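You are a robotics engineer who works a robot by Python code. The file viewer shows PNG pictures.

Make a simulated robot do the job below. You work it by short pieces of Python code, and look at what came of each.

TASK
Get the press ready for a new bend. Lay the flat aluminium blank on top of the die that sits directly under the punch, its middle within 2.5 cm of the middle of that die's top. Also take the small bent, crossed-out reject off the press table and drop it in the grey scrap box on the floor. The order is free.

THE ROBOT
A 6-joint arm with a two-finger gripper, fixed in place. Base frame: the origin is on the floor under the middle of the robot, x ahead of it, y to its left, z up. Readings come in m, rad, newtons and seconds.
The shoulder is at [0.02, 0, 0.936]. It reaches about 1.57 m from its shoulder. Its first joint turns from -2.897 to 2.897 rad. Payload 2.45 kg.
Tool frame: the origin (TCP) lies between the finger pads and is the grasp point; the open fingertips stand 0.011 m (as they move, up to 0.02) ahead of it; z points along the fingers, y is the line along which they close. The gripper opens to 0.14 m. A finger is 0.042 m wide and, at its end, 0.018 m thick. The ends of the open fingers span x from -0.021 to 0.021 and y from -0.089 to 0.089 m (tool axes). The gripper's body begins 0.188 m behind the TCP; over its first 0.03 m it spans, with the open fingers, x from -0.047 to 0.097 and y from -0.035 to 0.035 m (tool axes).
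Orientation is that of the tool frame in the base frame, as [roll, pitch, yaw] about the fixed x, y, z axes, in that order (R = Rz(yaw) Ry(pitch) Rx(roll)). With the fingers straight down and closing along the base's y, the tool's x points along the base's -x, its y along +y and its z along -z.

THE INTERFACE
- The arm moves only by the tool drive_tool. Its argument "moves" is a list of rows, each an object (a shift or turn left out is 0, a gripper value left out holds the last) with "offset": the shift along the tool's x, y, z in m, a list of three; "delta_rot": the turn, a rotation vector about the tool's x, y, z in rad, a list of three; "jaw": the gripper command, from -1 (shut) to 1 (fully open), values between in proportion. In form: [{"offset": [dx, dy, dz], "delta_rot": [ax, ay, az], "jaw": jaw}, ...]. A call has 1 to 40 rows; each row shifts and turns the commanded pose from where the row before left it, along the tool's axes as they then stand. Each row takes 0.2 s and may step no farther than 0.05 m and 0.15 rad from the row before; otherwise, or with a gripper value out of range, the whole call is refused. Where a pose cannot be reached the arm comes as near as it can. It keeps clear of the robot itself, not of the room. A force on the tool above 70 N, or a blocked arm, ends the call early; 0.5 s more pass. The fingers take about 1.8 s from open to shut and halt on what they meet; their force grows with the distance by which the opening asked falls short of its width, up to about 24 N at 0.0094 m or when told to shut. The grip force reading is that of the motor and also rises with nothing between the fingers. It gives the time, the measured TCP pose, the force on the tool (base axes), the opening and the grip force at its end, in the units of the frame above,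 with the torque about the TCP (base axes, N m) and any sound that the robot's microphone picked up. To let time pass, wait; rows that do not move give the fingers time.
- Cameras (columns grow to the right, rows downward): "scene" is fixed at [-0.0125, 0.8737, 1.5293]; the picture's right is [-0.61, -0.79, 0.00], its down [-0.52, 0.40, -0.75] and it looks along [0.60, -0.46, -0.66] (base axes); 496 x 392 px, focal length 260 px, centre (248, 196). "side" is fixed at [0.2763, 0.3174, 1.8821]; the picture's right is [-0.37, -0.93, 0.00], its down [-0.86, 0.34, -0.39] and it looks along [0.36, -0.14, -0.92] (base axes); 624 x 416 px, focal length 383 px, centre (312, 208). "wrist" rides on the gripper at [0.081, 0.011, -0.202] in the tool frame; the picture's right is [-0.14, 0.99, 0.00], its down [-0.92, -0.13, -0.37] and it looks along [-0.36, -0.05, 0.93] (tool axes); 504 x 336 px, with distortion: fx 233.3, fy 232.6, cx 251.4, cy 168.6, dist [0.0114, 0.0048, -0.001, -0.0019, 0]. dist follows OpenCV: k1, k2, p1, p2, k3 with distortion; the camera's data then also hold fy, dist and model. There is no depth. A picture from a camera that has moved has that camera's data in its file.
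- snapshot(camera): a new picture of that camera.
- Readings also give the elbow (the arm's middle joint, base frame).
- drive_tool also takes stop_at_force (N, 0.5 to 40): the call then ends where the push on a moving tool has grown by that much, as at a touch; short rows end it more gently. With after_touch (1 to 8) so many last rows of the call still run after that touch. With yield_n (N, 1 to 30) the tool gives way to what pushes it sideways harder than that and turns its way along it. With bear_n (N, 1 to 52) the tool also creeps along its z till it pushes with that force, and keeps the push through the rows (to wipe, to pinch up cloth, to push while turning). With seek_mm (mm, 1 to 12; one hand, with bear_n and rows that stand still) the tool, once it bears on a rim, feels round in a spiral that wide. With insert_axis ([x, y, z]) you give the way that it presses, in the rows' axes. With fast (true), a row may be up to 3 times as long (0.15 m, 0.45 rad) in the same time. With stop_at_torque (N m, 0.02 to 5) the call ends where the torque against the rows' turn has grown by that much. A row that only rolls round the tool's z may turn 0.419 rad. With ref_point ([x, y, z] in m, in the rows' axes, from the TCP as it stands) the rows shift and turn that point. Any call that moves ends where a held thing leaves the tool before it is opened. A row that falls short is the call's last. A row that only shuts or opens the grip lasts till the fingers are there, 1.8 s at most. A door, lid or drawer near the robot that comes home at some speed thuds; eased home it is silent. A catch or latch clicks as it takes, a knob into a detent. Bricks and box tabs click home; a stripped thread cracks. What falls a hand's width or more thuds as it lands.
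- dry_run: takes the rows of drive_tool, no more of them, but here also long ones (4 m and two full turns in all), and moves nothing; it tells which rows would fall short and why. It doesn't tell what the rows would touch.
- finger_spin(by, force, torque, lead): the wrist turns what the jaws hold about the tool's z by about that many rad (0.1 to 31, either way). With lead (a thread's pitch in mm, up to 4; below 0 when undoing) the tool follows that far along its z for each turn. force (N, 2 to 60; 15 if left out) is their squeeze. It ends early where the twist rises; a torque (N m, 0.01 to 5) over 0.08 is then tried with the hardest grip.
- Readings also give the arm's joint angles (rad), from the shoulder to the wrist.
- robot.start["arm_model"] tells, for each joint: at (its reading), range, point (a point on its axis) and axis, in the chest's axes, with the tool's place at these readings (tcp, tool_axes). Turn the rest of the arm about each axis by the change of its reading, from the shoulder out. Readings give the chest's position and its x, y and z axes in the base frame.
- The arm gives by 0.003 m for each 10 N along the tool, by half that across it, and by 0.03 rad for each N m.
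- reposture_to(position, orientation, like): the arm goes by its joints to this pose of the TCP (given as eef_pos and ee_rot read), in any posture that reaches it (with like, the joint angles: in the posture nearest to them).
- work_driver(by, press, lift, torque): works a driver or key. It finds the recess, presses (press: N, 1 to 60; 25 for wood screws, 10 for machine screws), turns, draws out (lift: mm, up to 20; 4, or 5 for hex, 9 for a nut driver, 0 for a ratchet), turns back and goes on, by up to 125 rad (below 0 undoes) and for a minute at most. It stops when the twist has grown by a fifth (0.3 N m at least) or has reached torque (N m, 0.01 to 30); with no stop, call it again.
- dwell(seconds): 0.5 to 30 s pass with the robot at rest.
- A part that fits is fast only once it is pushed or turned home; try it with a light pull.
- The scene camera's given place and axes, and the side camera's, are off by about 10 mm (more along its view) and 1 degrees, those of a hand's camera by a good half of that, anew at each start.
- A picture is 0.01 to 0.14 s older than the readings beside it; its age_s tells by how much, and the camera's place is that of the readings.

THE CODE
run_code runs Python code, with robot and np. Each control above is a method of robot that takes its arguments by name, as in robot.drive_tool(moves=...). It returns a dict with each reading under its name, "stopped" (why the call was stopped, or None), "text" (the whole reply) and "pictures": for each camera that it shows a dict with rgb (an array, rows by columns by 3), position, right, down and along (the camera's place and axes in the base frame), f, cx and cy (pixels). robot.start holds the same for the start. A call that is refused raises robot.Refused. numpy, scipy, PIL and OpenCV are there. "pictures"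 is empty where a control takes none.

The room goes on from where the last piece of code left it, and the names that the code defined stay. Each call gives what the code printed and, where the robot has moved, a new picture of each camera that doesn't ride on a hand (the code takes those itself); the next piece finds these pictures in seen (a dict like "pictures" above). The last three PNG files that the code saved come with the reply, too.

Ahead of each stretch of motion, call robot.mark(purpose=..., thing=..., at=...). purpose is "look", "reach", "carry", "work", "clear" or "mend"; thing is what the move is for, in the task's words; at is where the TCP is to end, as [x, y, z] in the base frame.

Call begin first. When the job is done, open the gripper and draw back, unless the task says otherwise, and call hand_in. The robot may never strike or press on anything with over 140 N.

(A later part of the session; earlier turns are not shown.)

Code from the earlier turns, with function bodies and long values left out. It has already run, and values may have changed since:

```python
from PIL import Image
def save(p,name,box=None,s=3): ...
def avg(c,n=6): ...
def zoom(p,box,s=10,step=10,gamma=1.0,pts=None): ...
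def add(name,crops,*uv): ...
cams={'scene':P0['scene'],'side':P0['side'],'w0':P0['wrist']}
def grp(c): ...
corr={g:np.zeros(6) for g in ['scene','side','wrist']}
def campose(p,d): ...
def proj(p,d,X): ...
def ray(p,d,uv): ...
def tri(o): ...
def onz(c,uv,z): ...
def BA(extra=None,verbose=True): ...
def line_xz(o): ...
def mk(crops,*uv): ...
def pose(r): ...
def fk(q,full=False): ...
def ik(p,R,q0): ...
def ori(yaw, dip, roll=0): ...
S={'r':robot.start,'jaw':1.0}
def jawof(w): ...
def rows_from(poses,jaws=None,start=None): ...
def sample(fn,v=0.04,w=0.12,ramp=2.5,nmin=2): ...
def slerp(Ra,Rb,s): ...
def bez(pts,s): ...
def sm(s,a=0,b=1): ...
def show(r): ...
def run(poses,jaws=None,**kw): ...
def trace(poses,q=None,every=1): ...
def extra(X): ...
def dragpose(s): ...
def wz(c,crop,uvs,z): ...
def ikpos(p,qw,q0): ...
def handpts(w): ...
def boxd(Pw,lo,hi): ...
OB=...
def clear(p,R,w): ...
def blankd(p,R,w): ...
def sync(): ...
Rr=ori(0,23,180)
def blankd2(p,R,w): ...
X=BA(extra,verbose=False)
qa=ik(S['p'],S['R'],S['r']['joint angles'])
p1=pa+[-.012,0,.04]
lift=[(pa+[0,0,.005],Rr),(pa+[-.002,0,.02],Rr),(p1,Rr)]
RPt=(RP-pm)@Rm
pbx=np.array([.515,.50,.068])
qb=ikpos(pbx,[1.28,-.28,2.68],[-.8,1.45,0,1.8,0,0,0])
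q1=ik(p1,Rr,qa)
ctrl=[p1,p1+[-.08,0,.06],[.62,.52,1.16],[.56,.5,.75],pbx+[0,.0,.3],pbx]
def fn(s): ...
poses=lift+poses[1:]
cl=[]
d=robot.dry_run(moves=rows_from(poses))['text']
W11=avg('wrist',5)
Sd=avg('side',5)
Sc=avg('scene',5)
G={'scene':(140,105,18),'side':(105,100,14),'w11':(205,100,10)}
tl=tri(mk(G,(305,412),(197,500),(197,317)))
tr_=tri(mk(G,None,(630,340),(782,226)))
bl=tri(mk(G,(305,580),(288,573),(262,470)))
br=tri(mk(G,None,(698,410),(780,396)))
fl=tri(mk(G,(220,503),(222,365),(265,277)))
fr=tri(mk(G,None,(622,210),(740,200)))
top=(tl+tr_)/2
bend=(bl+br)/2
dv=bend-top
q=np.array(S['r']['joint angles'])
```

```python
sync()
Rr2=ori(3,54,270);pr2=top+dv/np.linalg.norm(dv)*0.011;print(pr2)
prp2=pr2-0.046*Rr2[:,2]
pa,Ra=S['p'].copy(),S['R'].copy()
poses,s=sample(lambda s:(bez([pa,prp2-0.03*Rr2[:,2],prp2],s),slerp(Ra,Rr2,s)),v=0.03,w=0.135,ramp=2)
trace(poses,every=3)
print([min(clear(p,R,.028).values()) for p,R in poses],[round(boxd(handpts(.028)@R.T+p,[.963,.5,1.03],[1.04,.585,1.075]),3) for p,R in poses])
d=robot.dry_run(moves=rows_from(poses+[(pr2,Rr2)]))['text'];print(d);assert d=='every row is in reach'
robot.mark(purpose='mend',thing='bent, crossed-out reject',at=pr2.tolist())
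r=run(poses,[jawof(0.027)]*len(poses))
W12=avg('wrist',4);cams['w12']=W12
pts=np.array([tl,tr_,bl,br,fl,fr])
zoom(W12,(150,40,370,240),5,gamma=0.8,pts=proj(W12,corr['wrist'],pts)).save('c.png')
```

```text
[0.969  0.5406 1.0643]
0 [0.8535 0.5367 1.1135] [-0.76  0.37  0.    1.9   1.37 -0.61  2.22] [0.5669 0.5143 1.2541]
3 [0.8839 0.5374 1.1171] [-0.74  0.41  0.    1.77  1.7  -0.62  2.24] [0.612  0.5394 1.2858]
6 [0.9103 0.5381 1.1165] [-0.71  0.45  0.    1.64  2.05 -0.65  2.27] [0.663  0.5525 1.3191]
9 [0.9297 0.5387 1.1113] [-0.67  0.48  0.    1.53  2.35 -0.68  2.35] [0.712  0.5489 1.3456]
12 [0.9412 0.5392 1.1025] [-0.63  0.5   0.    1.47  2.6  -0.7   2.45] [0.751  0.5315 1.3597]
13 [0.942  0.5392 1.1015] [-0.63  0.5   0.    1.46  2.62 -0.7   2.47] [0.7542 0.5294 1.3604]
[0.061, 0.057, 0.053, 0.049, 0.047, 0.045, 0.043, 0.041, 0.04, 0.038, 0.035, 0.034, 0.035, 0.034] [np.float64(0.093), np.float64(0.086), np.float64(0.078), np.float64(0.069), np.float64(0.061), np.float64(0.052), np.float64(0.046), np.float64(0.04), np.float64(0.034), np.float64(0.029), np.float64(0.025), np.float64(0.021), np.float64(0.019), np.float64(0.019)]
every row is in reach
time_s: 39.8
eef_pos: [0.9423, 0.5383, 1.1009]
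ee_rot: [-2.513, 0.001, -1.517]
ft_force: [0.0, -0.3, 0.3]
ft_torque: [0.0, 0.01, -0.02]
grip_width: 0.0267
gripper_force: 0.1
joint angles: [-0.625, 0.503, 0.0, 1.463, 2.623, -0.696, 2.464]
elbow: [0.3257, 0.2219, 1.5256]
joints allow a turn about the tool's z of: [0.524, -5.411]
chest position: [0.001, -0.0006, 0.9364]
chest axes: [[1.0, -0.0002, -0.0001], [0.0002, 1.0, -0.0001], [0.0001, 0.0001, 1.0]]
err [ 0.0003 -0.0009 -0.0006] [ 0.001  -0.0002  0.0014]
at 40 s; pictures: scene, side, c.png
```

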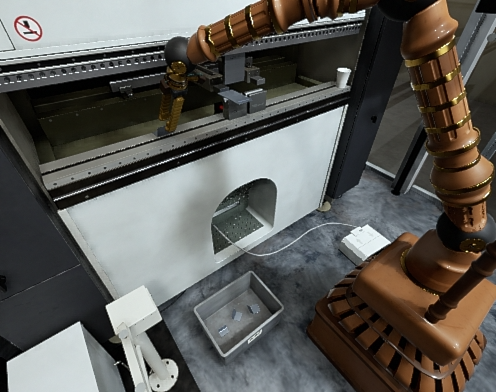

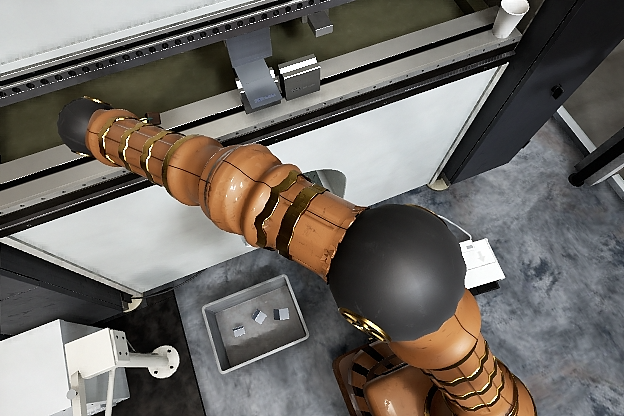

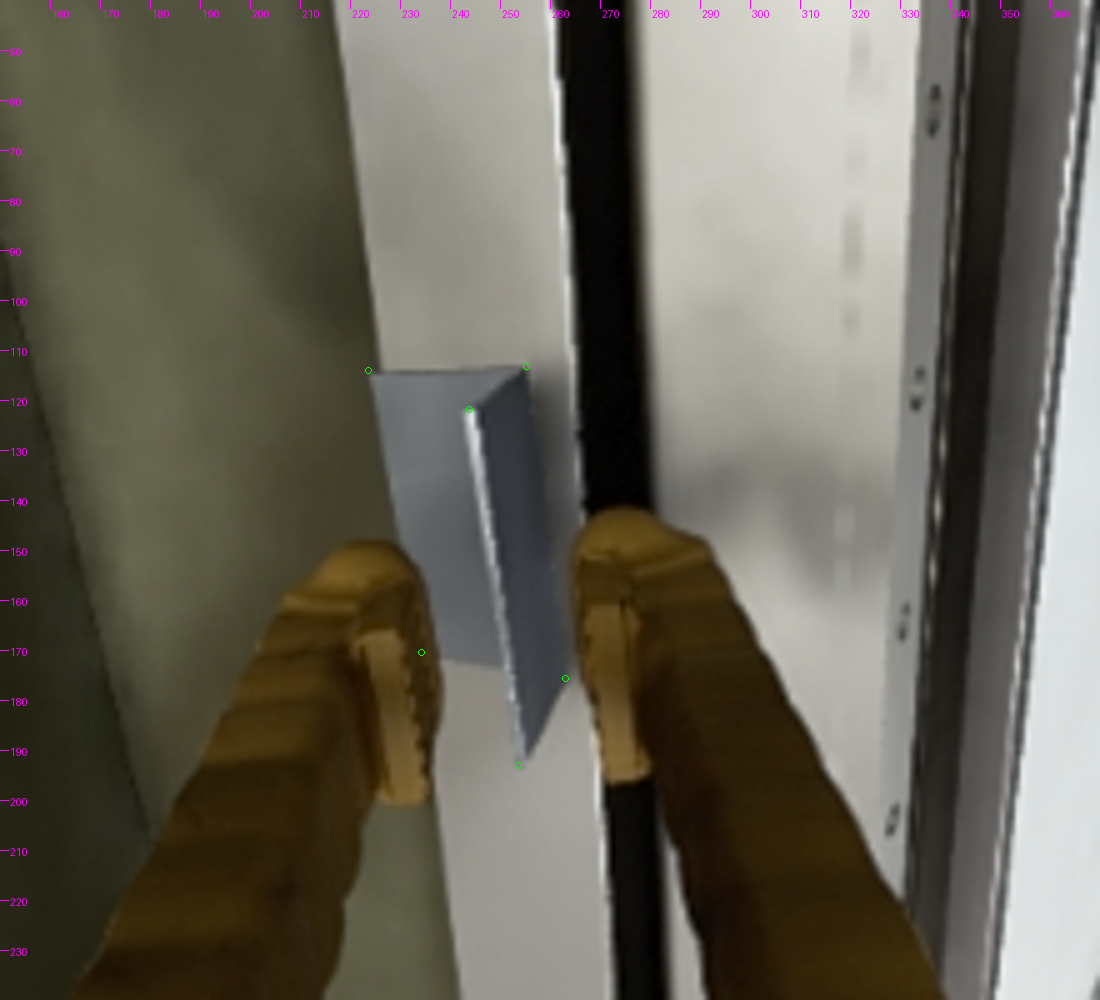

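```python
pm,Rm=pose(S['r'])
pa=S['p'].copy();pb=pa+(pr2+[-.0003,0,.0005]-pm)
poses,s=sample(lambda s:(pa+(pb-pa)*s,Rr2),v=0.013)
r=run(poses)
assert not r['stopped'] and np.linalg.norm(r['ft_force'])<8
r=run([poses[-1]],[-1])
W13=avg('wrist',3)
zoom(W13,(150,40,370,240),5,gamma=0.8).save('c.png')
```

```text
time_s: 41.3
eef_pos: [0.9687, 0.5424, 1.0643]
ee_rot: [-2.513, -0.001, -1.515]
ft_force: [0.2, -0.8, 0.6]
ft_torque: [0.01, -0.01, 0.03]
grip_width: 0.0267
gripper_force: 0.0
joint angles: [-0.611, 0.552, 0.0, 1.447, 2.611, -0.661, 2.47]
elbow: [0.3523, 0.2329, 1.508]
joints allow a turn about the tool's z of: [0.524, -5.411]
chest position: [0.001, -0.0006, 0.9364]
chest axes: [[1.0, -0.0002, -0.0001], [0.0002, 1.0, -0.0001], [0.0001, 0.0001, 1.0]]
err [ 0.0003  0.0009 -0.0011] [-0.001  -0.0003  0.0034]
time_s: 42.5
eef_pos: [0.9687, 0.5425, 1.0639]
ee_rot: [-2.513, -0.001, -1.515]
ft_force: [0.1, -0.2, -0.2]
mean force: [-0.07, -0.02, -0.08]
ft_torque: [-0.01, -0.07, 0.02]
grip_width: 0.0019
gripper_force: 20.4
joint angles: [-0.611, 0.552, 0.0, 1.447, 2.611, -0.66, 2.47]
elbow: [0.3523, 0.2329, 1.508]
joints allow a turn about the tool's z of: [0.524, -5.411]
chest position: [0.001, -0.0006, 0.9364]
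chest axes: [[1.0, -0.0002, -0.0001], [0.0002, 1.0, -0.0001], [0.0001, 0.0001, 1.0]]
err [ 0.0003  0.001  -0.0015] [-0.001  -0.0003  0.0034]
at 43 s; pictures: scene, side, c.png
```

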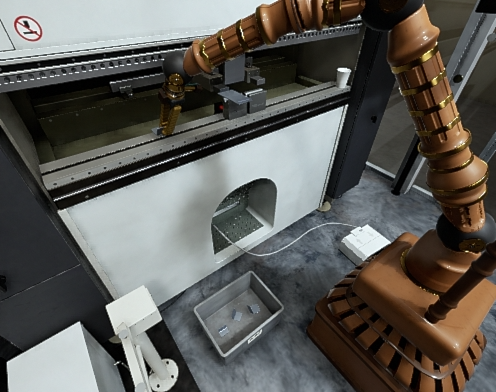

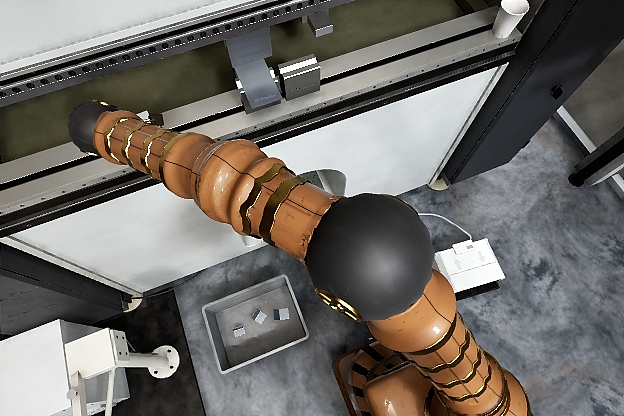

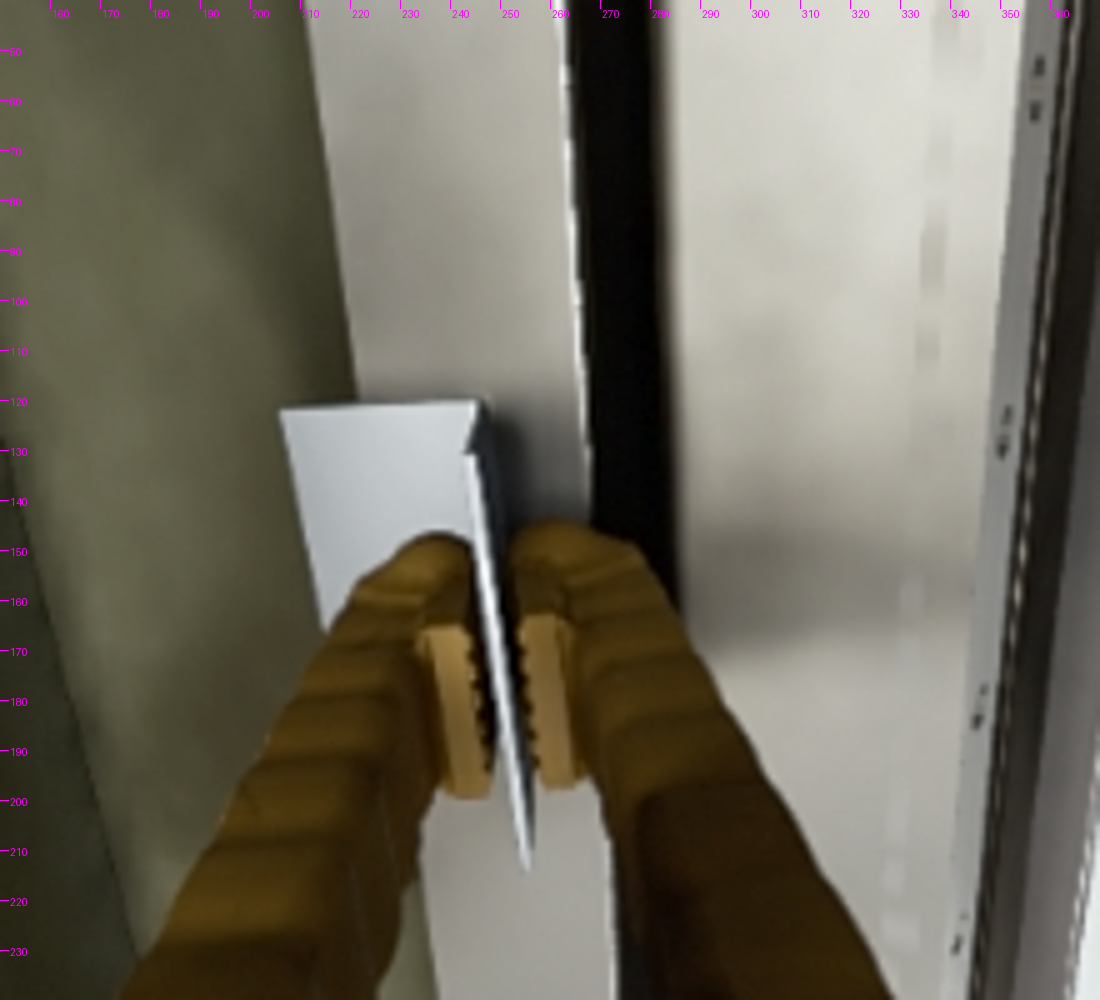

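```python
pbx=np.array([.478,.50,.10])
robot.mark(purpose='carry',thing='bent, crossed-out reject',at=pbx.tolist())
pa=S['p'].copy();p1=pa+[-.028,0,.036]
poses,s=sample(lambda s:(bez([pa,pa+[-.006,0,.02],p1],s),Rr2),v=0.022)
r=run(poses)
W14=avg('wrist',3)
Image.fromarray(np.hstack([np.array(zoom(w,(190,100,300,230),6,gamma=0.8)) for w in(W13,W14)])).save('c.png')
RPt=np.array([[x,y,z] for y,z in[(0,-.011),(0,.04),(-.047,.059)] for x in(-.04,.042)])
q1=ik(p1,Rr2,S['r']['joint angles'])
for qw in([2.6,-.2,2.47],[2.6,-.2,2.8],[2.7,-.2,2.75]):
    qb=ikpos(pbx,qw,[-.8,1.45,0,1.8,0,0,0]);Rbx=fk(qb)[1];print(qb,Rbx,fk(qb,True)[2][[3,5]],RPt@Rbx.T+pbx)
```

```text
time_s: 43.8
eef_pos: [0.941, 0.5415, 1.0994]
ee_rot: [-2.513, -0.001, -1.515]
ft_force: [0.4, -0.5, -0.5]
ft_torque: [0.0, 0.02, -0.01]
grip_width: 0.0019
gripper_force: 20.1
joint angles: [-0.627, 0.503, 0.0, 1.464, 2.62, -0.696, 2.466]
elbow: [0.3272, 0.2215, 1.5267]
joints allow a turn about the tool's z of: [0.524, -5.411]
chest position: [0.001, -0.0006, 0.9364]
chest axes: [[1.0, -0.0002, -0.0001], [0.0002, 1.0, -0.0001], [0.0001, 0.0001, 1.0]]
err [ 0.0006  0.     -0.002 ] [-0.001  -0.0003  0.0034]
[-0.8795  1.4642  0.      1.6978  2.6    -0.2     2.47  ] [[ 0.5025 -0.8635 -0.0424]
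 [-0.8492 -0.4838 -0.2117]
 [ 0.1623  0.1424 -0.9764]] [[0.468  0.5393 0.9633]
 [0.4916 0.5678 0.4124]] [[0.4584 0.5363 0.1042]
 [0.4996 0.4667 0.1176]
 [0.4562 0.5255 0.0545]
 [0.4974 0.4559 0.0678]
 [0.496  0.5442 0.0292]
 [0.5372 0.4746 0.0425]]
[-0.8795  1.4642  0.      1.6978  2.6    -0.2     2.8   ] [[ 0.1956 -0.9798 -0.0424]
 [-0.9601 -0.1825 -0.2117]
 [ 0.1997  0.0821 -0.9764]] [[0.468  0.5393 0.9633]
 [0.4916 0.5678 0.4124]] [[0.4706 0.5407 0.1028]
 [0.4867 0.462  0.1191]
 [0.4685 0.5299 0.053 ]
 [0.4845 0.4512 0.0693]
 [0.5137 0.5345 0.0305]
 [0.5298 0.4558 0.0469]]
[-0.8712  1.4642  0.      1.694   2.7    -0.2     2.75  ] [[ 0.1395 -0.9883 -0.0612]
 [-0.9709 -0.1244 -0.2045]
 [ 0.1945  0.088  -0.977 ]] [[0.4725 0.5356 0.9633]
 [0.4976 0.5654 0.4126]] [[0.4731 0.5411 0.103 ]
 [0.4845 0.4615 0.1189]
 [0.47   0.5307 0.0531]
 [0.4814 0.451  0.0691]
 [0.5153 0.5326 0.0304]
 [0.5267 0.453  0.0464]]
at 44 s; pictures: scene, side, c.png
```

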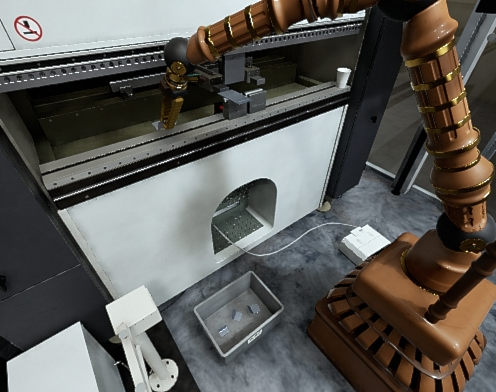

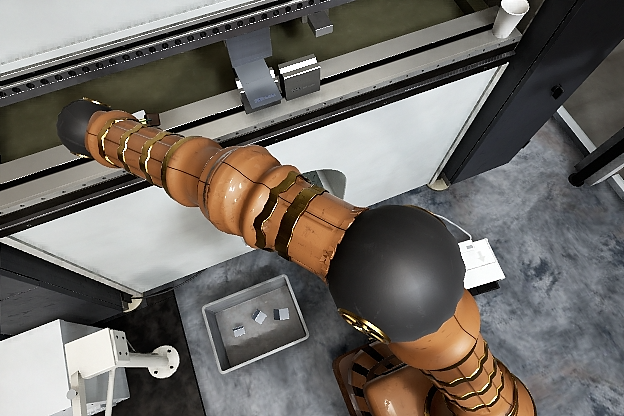

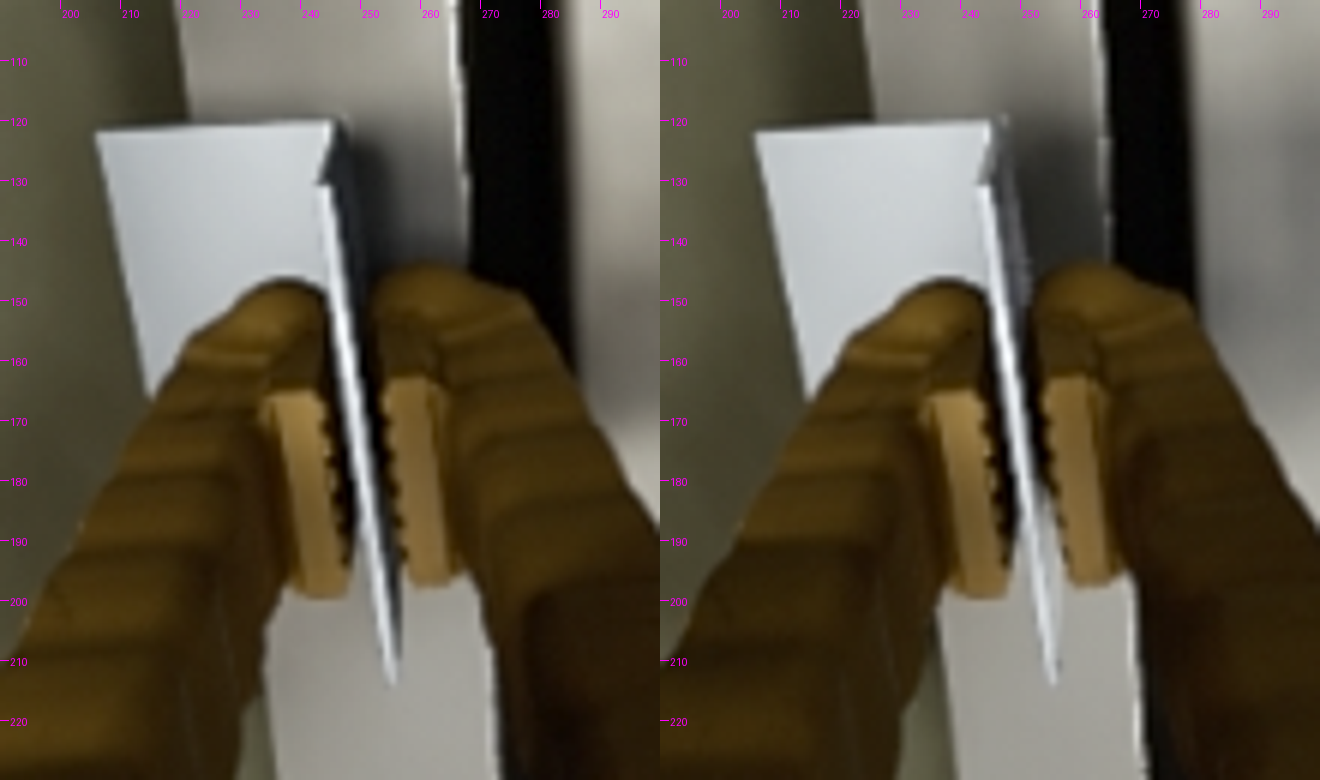

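```python
pbx=np.array([.483,.505,.10])
qb=ikpos(pbx,[2.62,-.2,2.78],[-.8,1.45,0,1.8,0,0,0]);Rbx=fk(qb)[1]
ctrl=[p1,p1+[-.10,0,.04],[.62,.53,1.16],[.55,.51,.75],pbx+[.01,.01,.3],pbx]
def fn(s):
    p=bez(ctrl,s);u=sm(s,0,.85);return p,fk(ikpos(p,q1[4:]+(qb[4:]-q1[4:])*u,q1+(qb-q1)*s))[1]
poses,s=sample(fn,v=0.046,w=0.12,ramp=3)
q=q1;cl=[]
for p,R in poses:
    q=ik(p,R,q);Pw=RPt@R.T+p;cl.append(min(min(clear(p,R,.002).values()),min(boxd(Pw,*v) for v in OB.values())))
    wr=fk(q,True)[2][5];assert np.hypot(*wr[:2])>0.6
print(np.round(cl,3),clear(pbx,Rbx,.04));assert min(cl)>0.025
d=robot.dry_run(moves=rows_from(poses))['text'];print(d);assert d=='every row is in reach'
robot.mark(purpose='carry',thing='bent, crossed-out reject',at=pbx.tolist())
r=run(poses)
W15=avg('wrist',3)
zoom(W15,(0,0,504,336),3,step=20,gamma=0.8).save('c.png')
```

```text
[0.042 0.048 0.053 0.06  0.052 0.07  0.085 0.11  0.136 0.158 0.178 0.196 0.213 0.228 0.242 0.254 0.266 0.265 0.258 0.252 0.239 0.193 0.15  0.108
 0.074 0.044 0.037 0.035 0.034 0.034] {'table': 0.337, 'rail': 0.317, 'dies': 0.775, 'punch': 0.904, 'beam': 0.95, 'gaugeR': 0.999, 'gaugeL': 0.903, 'wn': 0.015, 'wf': 0.158, 'wr': 0.153, 'wl': 0.126, 'pend': 0.221}
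every row is in reach
time_s: 50.3
eef_pos: [0.4846, 0.504, 0.0984]
ee_rot: [3.063, -0.192, -1.373]
ft_force: [-0.2, -0.1, 0.0]
ft_torque: [-0.01, -0.01, 0.01]
grip_width: 0.0019
gripper_force: 19.6
joint angles: [-0.873, 1.466, 0.0, 1.688, 2.609, -0.195, 2.787]
elbow: [0.4718, 0.5393, 0.9628]
joints allow a turn about the tool's z of: [0.175, -5.76]
chest position: [0.001, -0.0005, 0.9364]
chest axes: [[1.0, -0.0002, -0.0001], [0.0002, 1.0, -0.0002], [0.0001, 0.0002, 1.0]]
err [ 0.0016 -0.001  -0.0016] [ 0.0023 -0.0015  0.0009]
at 50 s; pictures: scene, side, c.png
```

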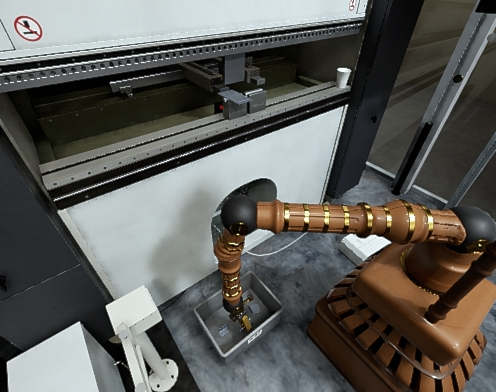

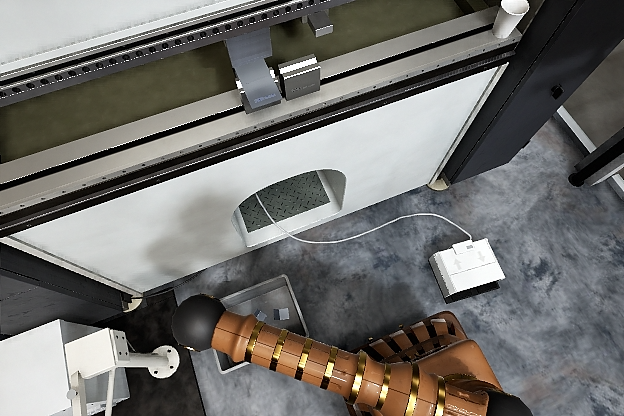

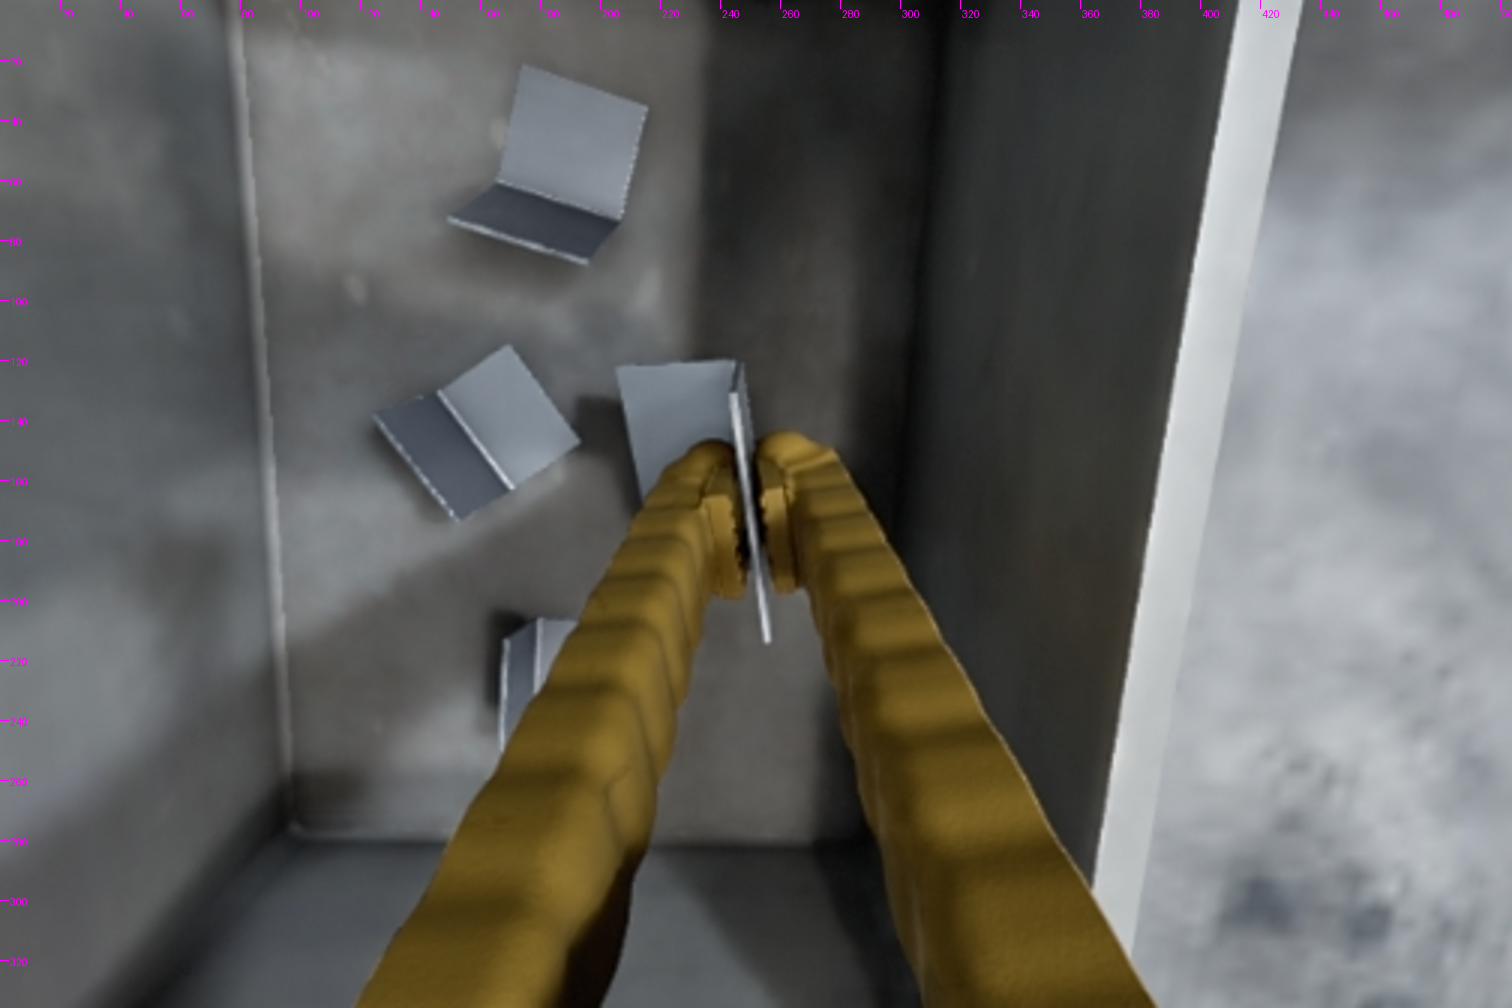

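```python
pa=S['p'].copy();pe=pa+[.03,.0,.30]
robot.mark(purpose='clear',thing='bent, crossed-out reject',at=pe.tolist())
r=run([(pa,S['R'])],[jawof(0.035)])
assert r['grip_width']>0.028
def fn(s):
    p=pa+(pe-pa)*s;return p,fk(ikpos(p,qb[4:],qb))[1]
poses,s=sample(fn,v=0.045,ramp=2.5)
jaws=[jawof(0.035) if p[2]<0.24 else 1.0 for p,R in poses]
r=run(poses,jaws)
W16=avg('wrist',3);Sd=avg('side',5);Sc=avg('scene',5)
W16=robot.snapshot(camera='wrist')['pictures']['wrist']
zoom(W16,(0,0,504,336),3,step=20,gamma=0.8).save('c.png')
dcen=np.mean([X[n] for n in('dL_ftl','dL_ftr','dL_btl','dL_btr')],0)
cor=np.array([[sx*.08,sy*.04,.002] for sx in(-1,1) for sy in(-1,1)])+dcen
zoom(Sd,(205,35,325,130),11,gamma=0.7,pts=proj(Sd,corr['side'],cor)).save('b.png')
zoom(Sc,(195,60,295,135),12,gamma=0.7,pts=proj(Sc,corr['scene'],cor)).save('a.png')
```

```text
time_s: 51.2
eef_pos: [0.4846, 0.504, 0.098]
ee_rot: [3.063, -0.192, -1.373]
ft_force: [-0.1, -0.2, -0.1]
mean force: [0.01, 0.16, -0.28]
ft_torque: [0.0, 0.01, 0.01]
grip_width: 0.0348
gripper_force: 0.1
joint angles: [-0.873, 1.466, 0.0, 1.688, 2.609, -0.195, 2.787]
elbow: [0.4718, 0.5393, 0.9628]
joints allow a turn about the tool's z of: [0.175, -5.76]
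chest position: [0.001, -0.0006, 0.9364]
chest axes: [[1.0, -0.0002, -0.0001], [0.0002, 1.0, -0.0002], [0.0001, 0.0002, 1.0]]
err [ 0.0016 -0.001  -0.002 ] [ 0.0023 -0.0015  0.0009]
time_s: 53.8
eef_pos: [0.5136, 0.506, 0.3989]
ee_rot: [-3.133, -0.12, -1.421]
ft_force: [0.3, -0.3, -0.4]
ft_torque: [0.08, -0.07, -0.02]
grip_width: 0.1397
gripper_force: 0.0
joint angles: [-0.843, 1.025, 0.0, 2.012, 2.621, -0.201, 2.779]
elbow: [0.4373, 0.4621, 1.2575]
joints allow a turn about the tool's z of: [0.175, -5.76]
chest position: [0.001, -0.0006, 0.9364]
chest axes: [[1.0, -0.0002, -0.0001], [0.0002, 1.0, -0.0001], [0.0001, 0.0001, 1.0]]
err [ 0.0006  0.001  -0.0011] [ 0.0012  0.0008 -0.0007]
at 54 s; pictures: scene, side, c.png, b.png, a.png
```

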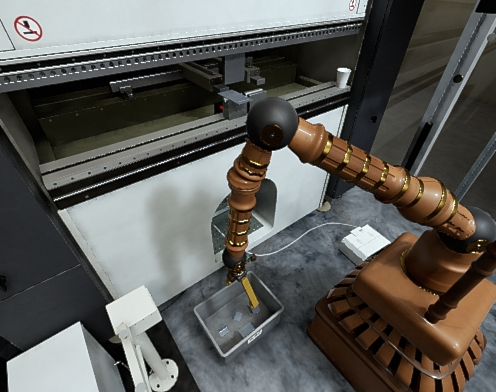

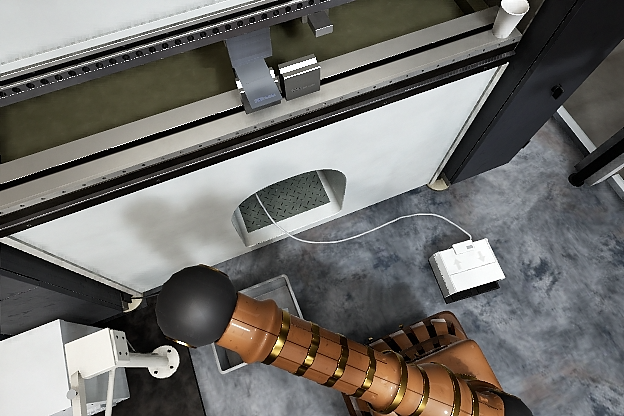

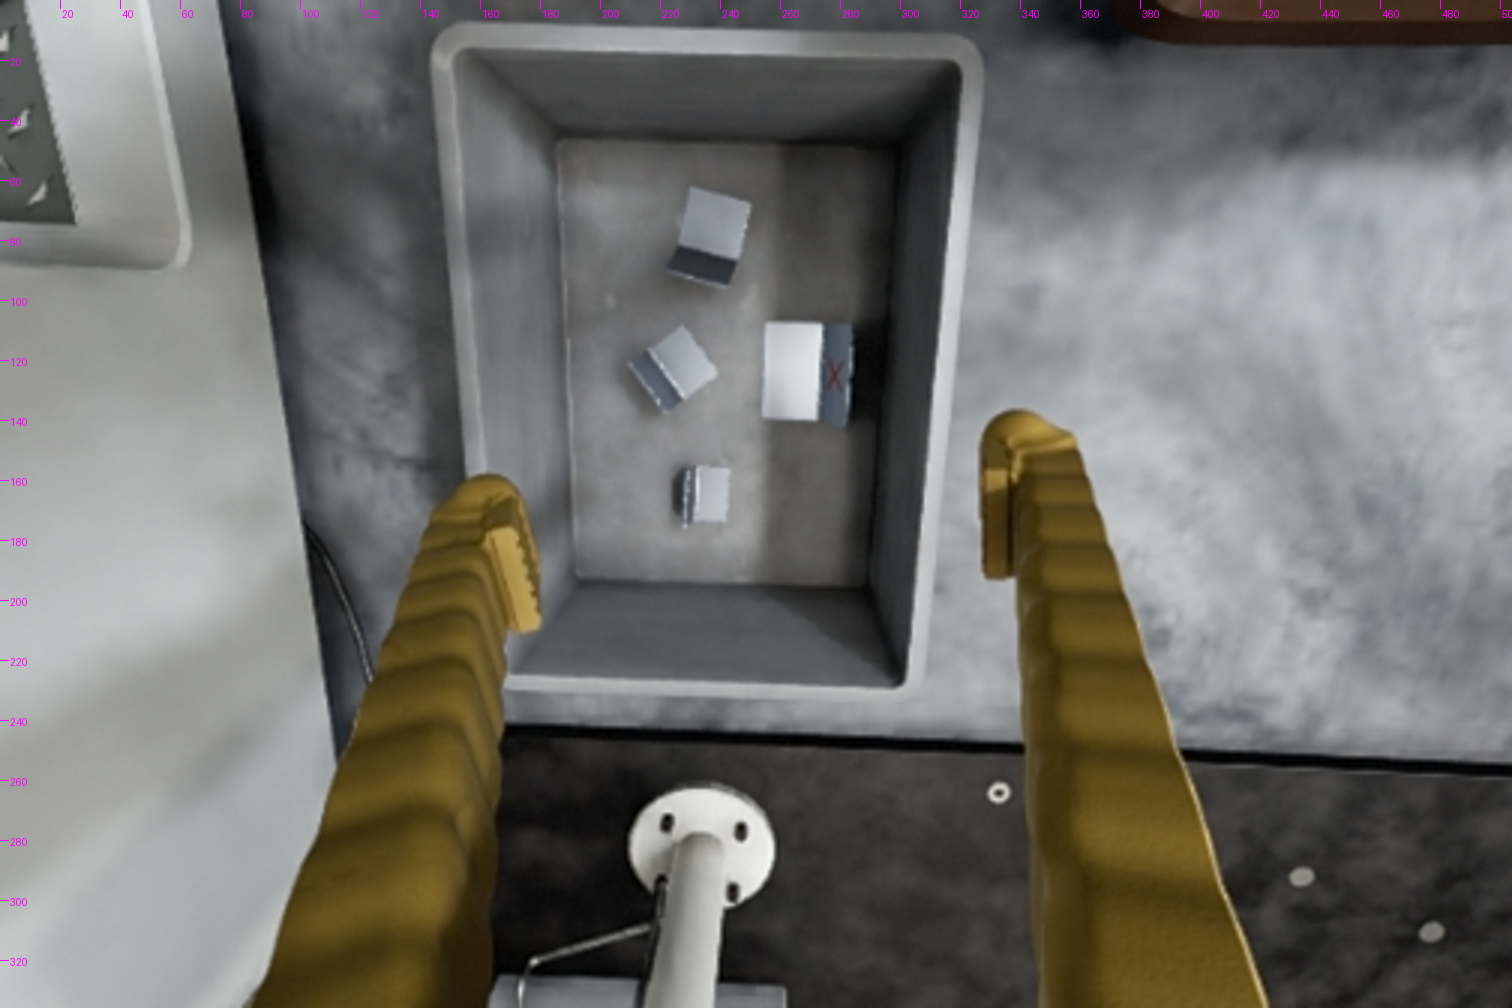

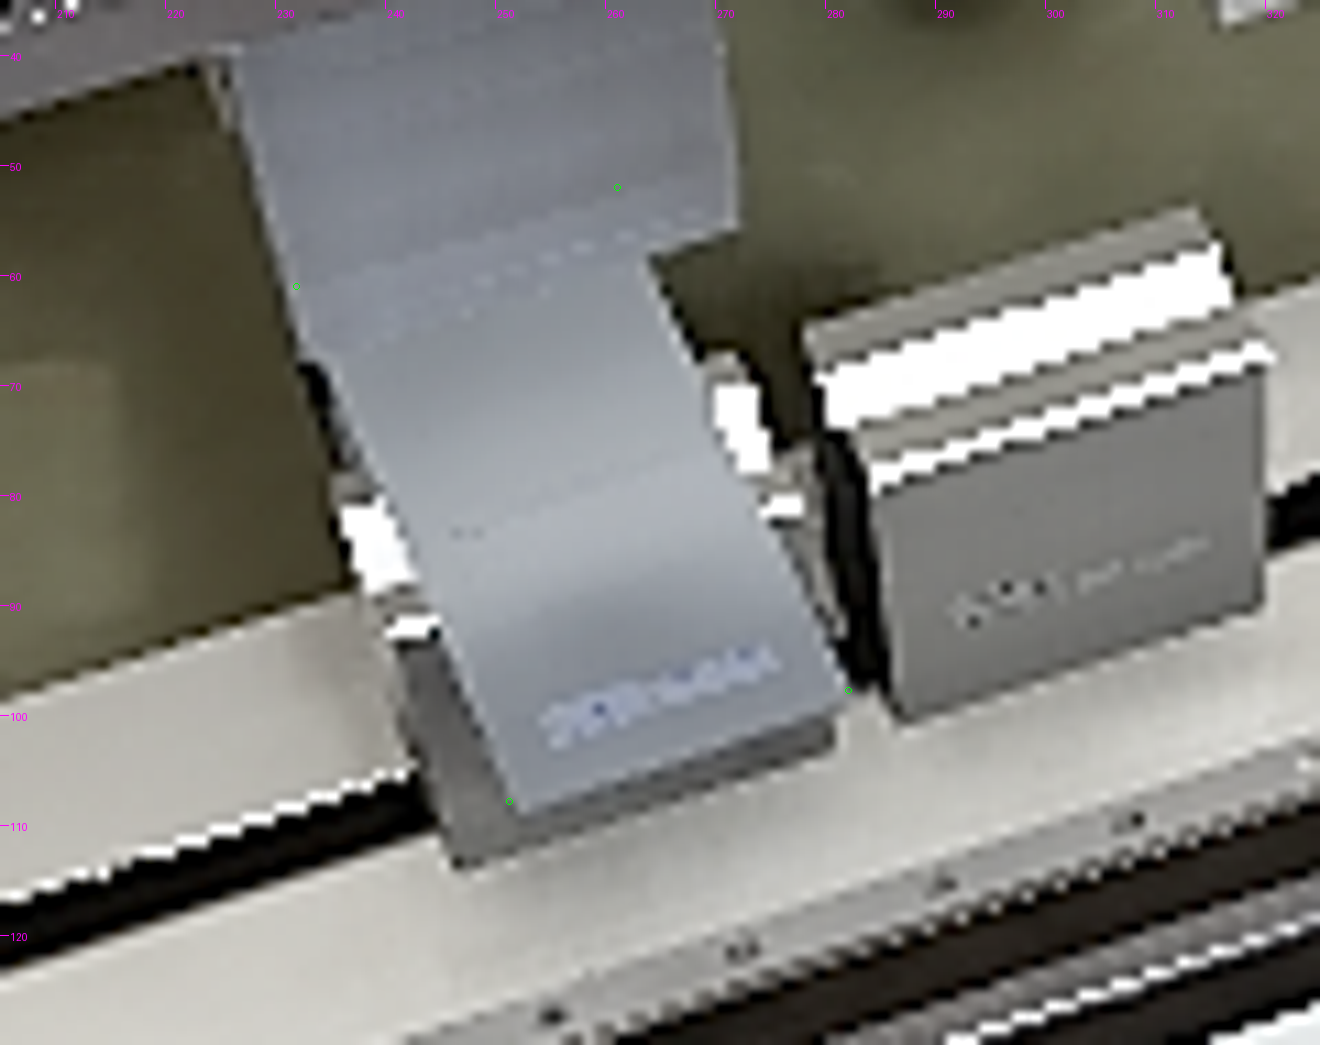

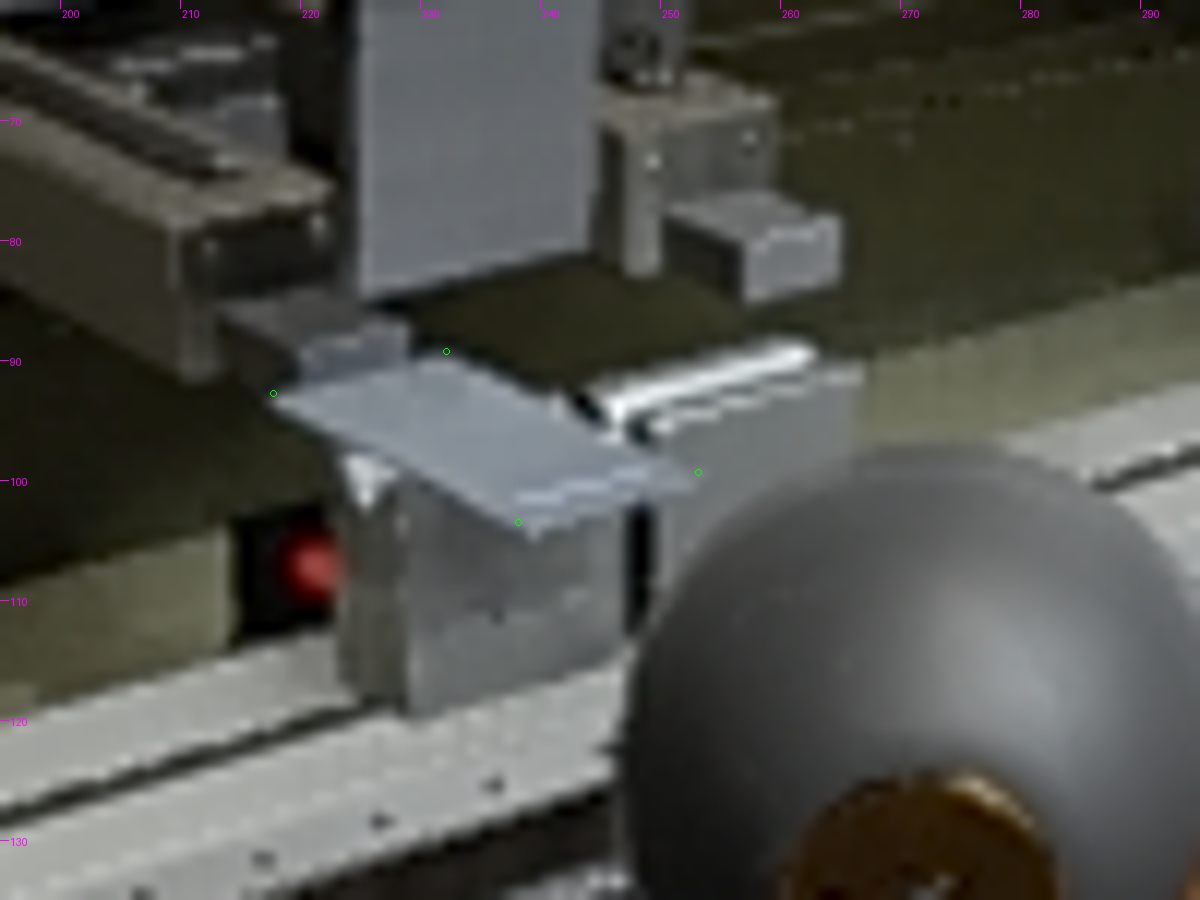

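Request:
hand_in()

```text
Handed in.
```

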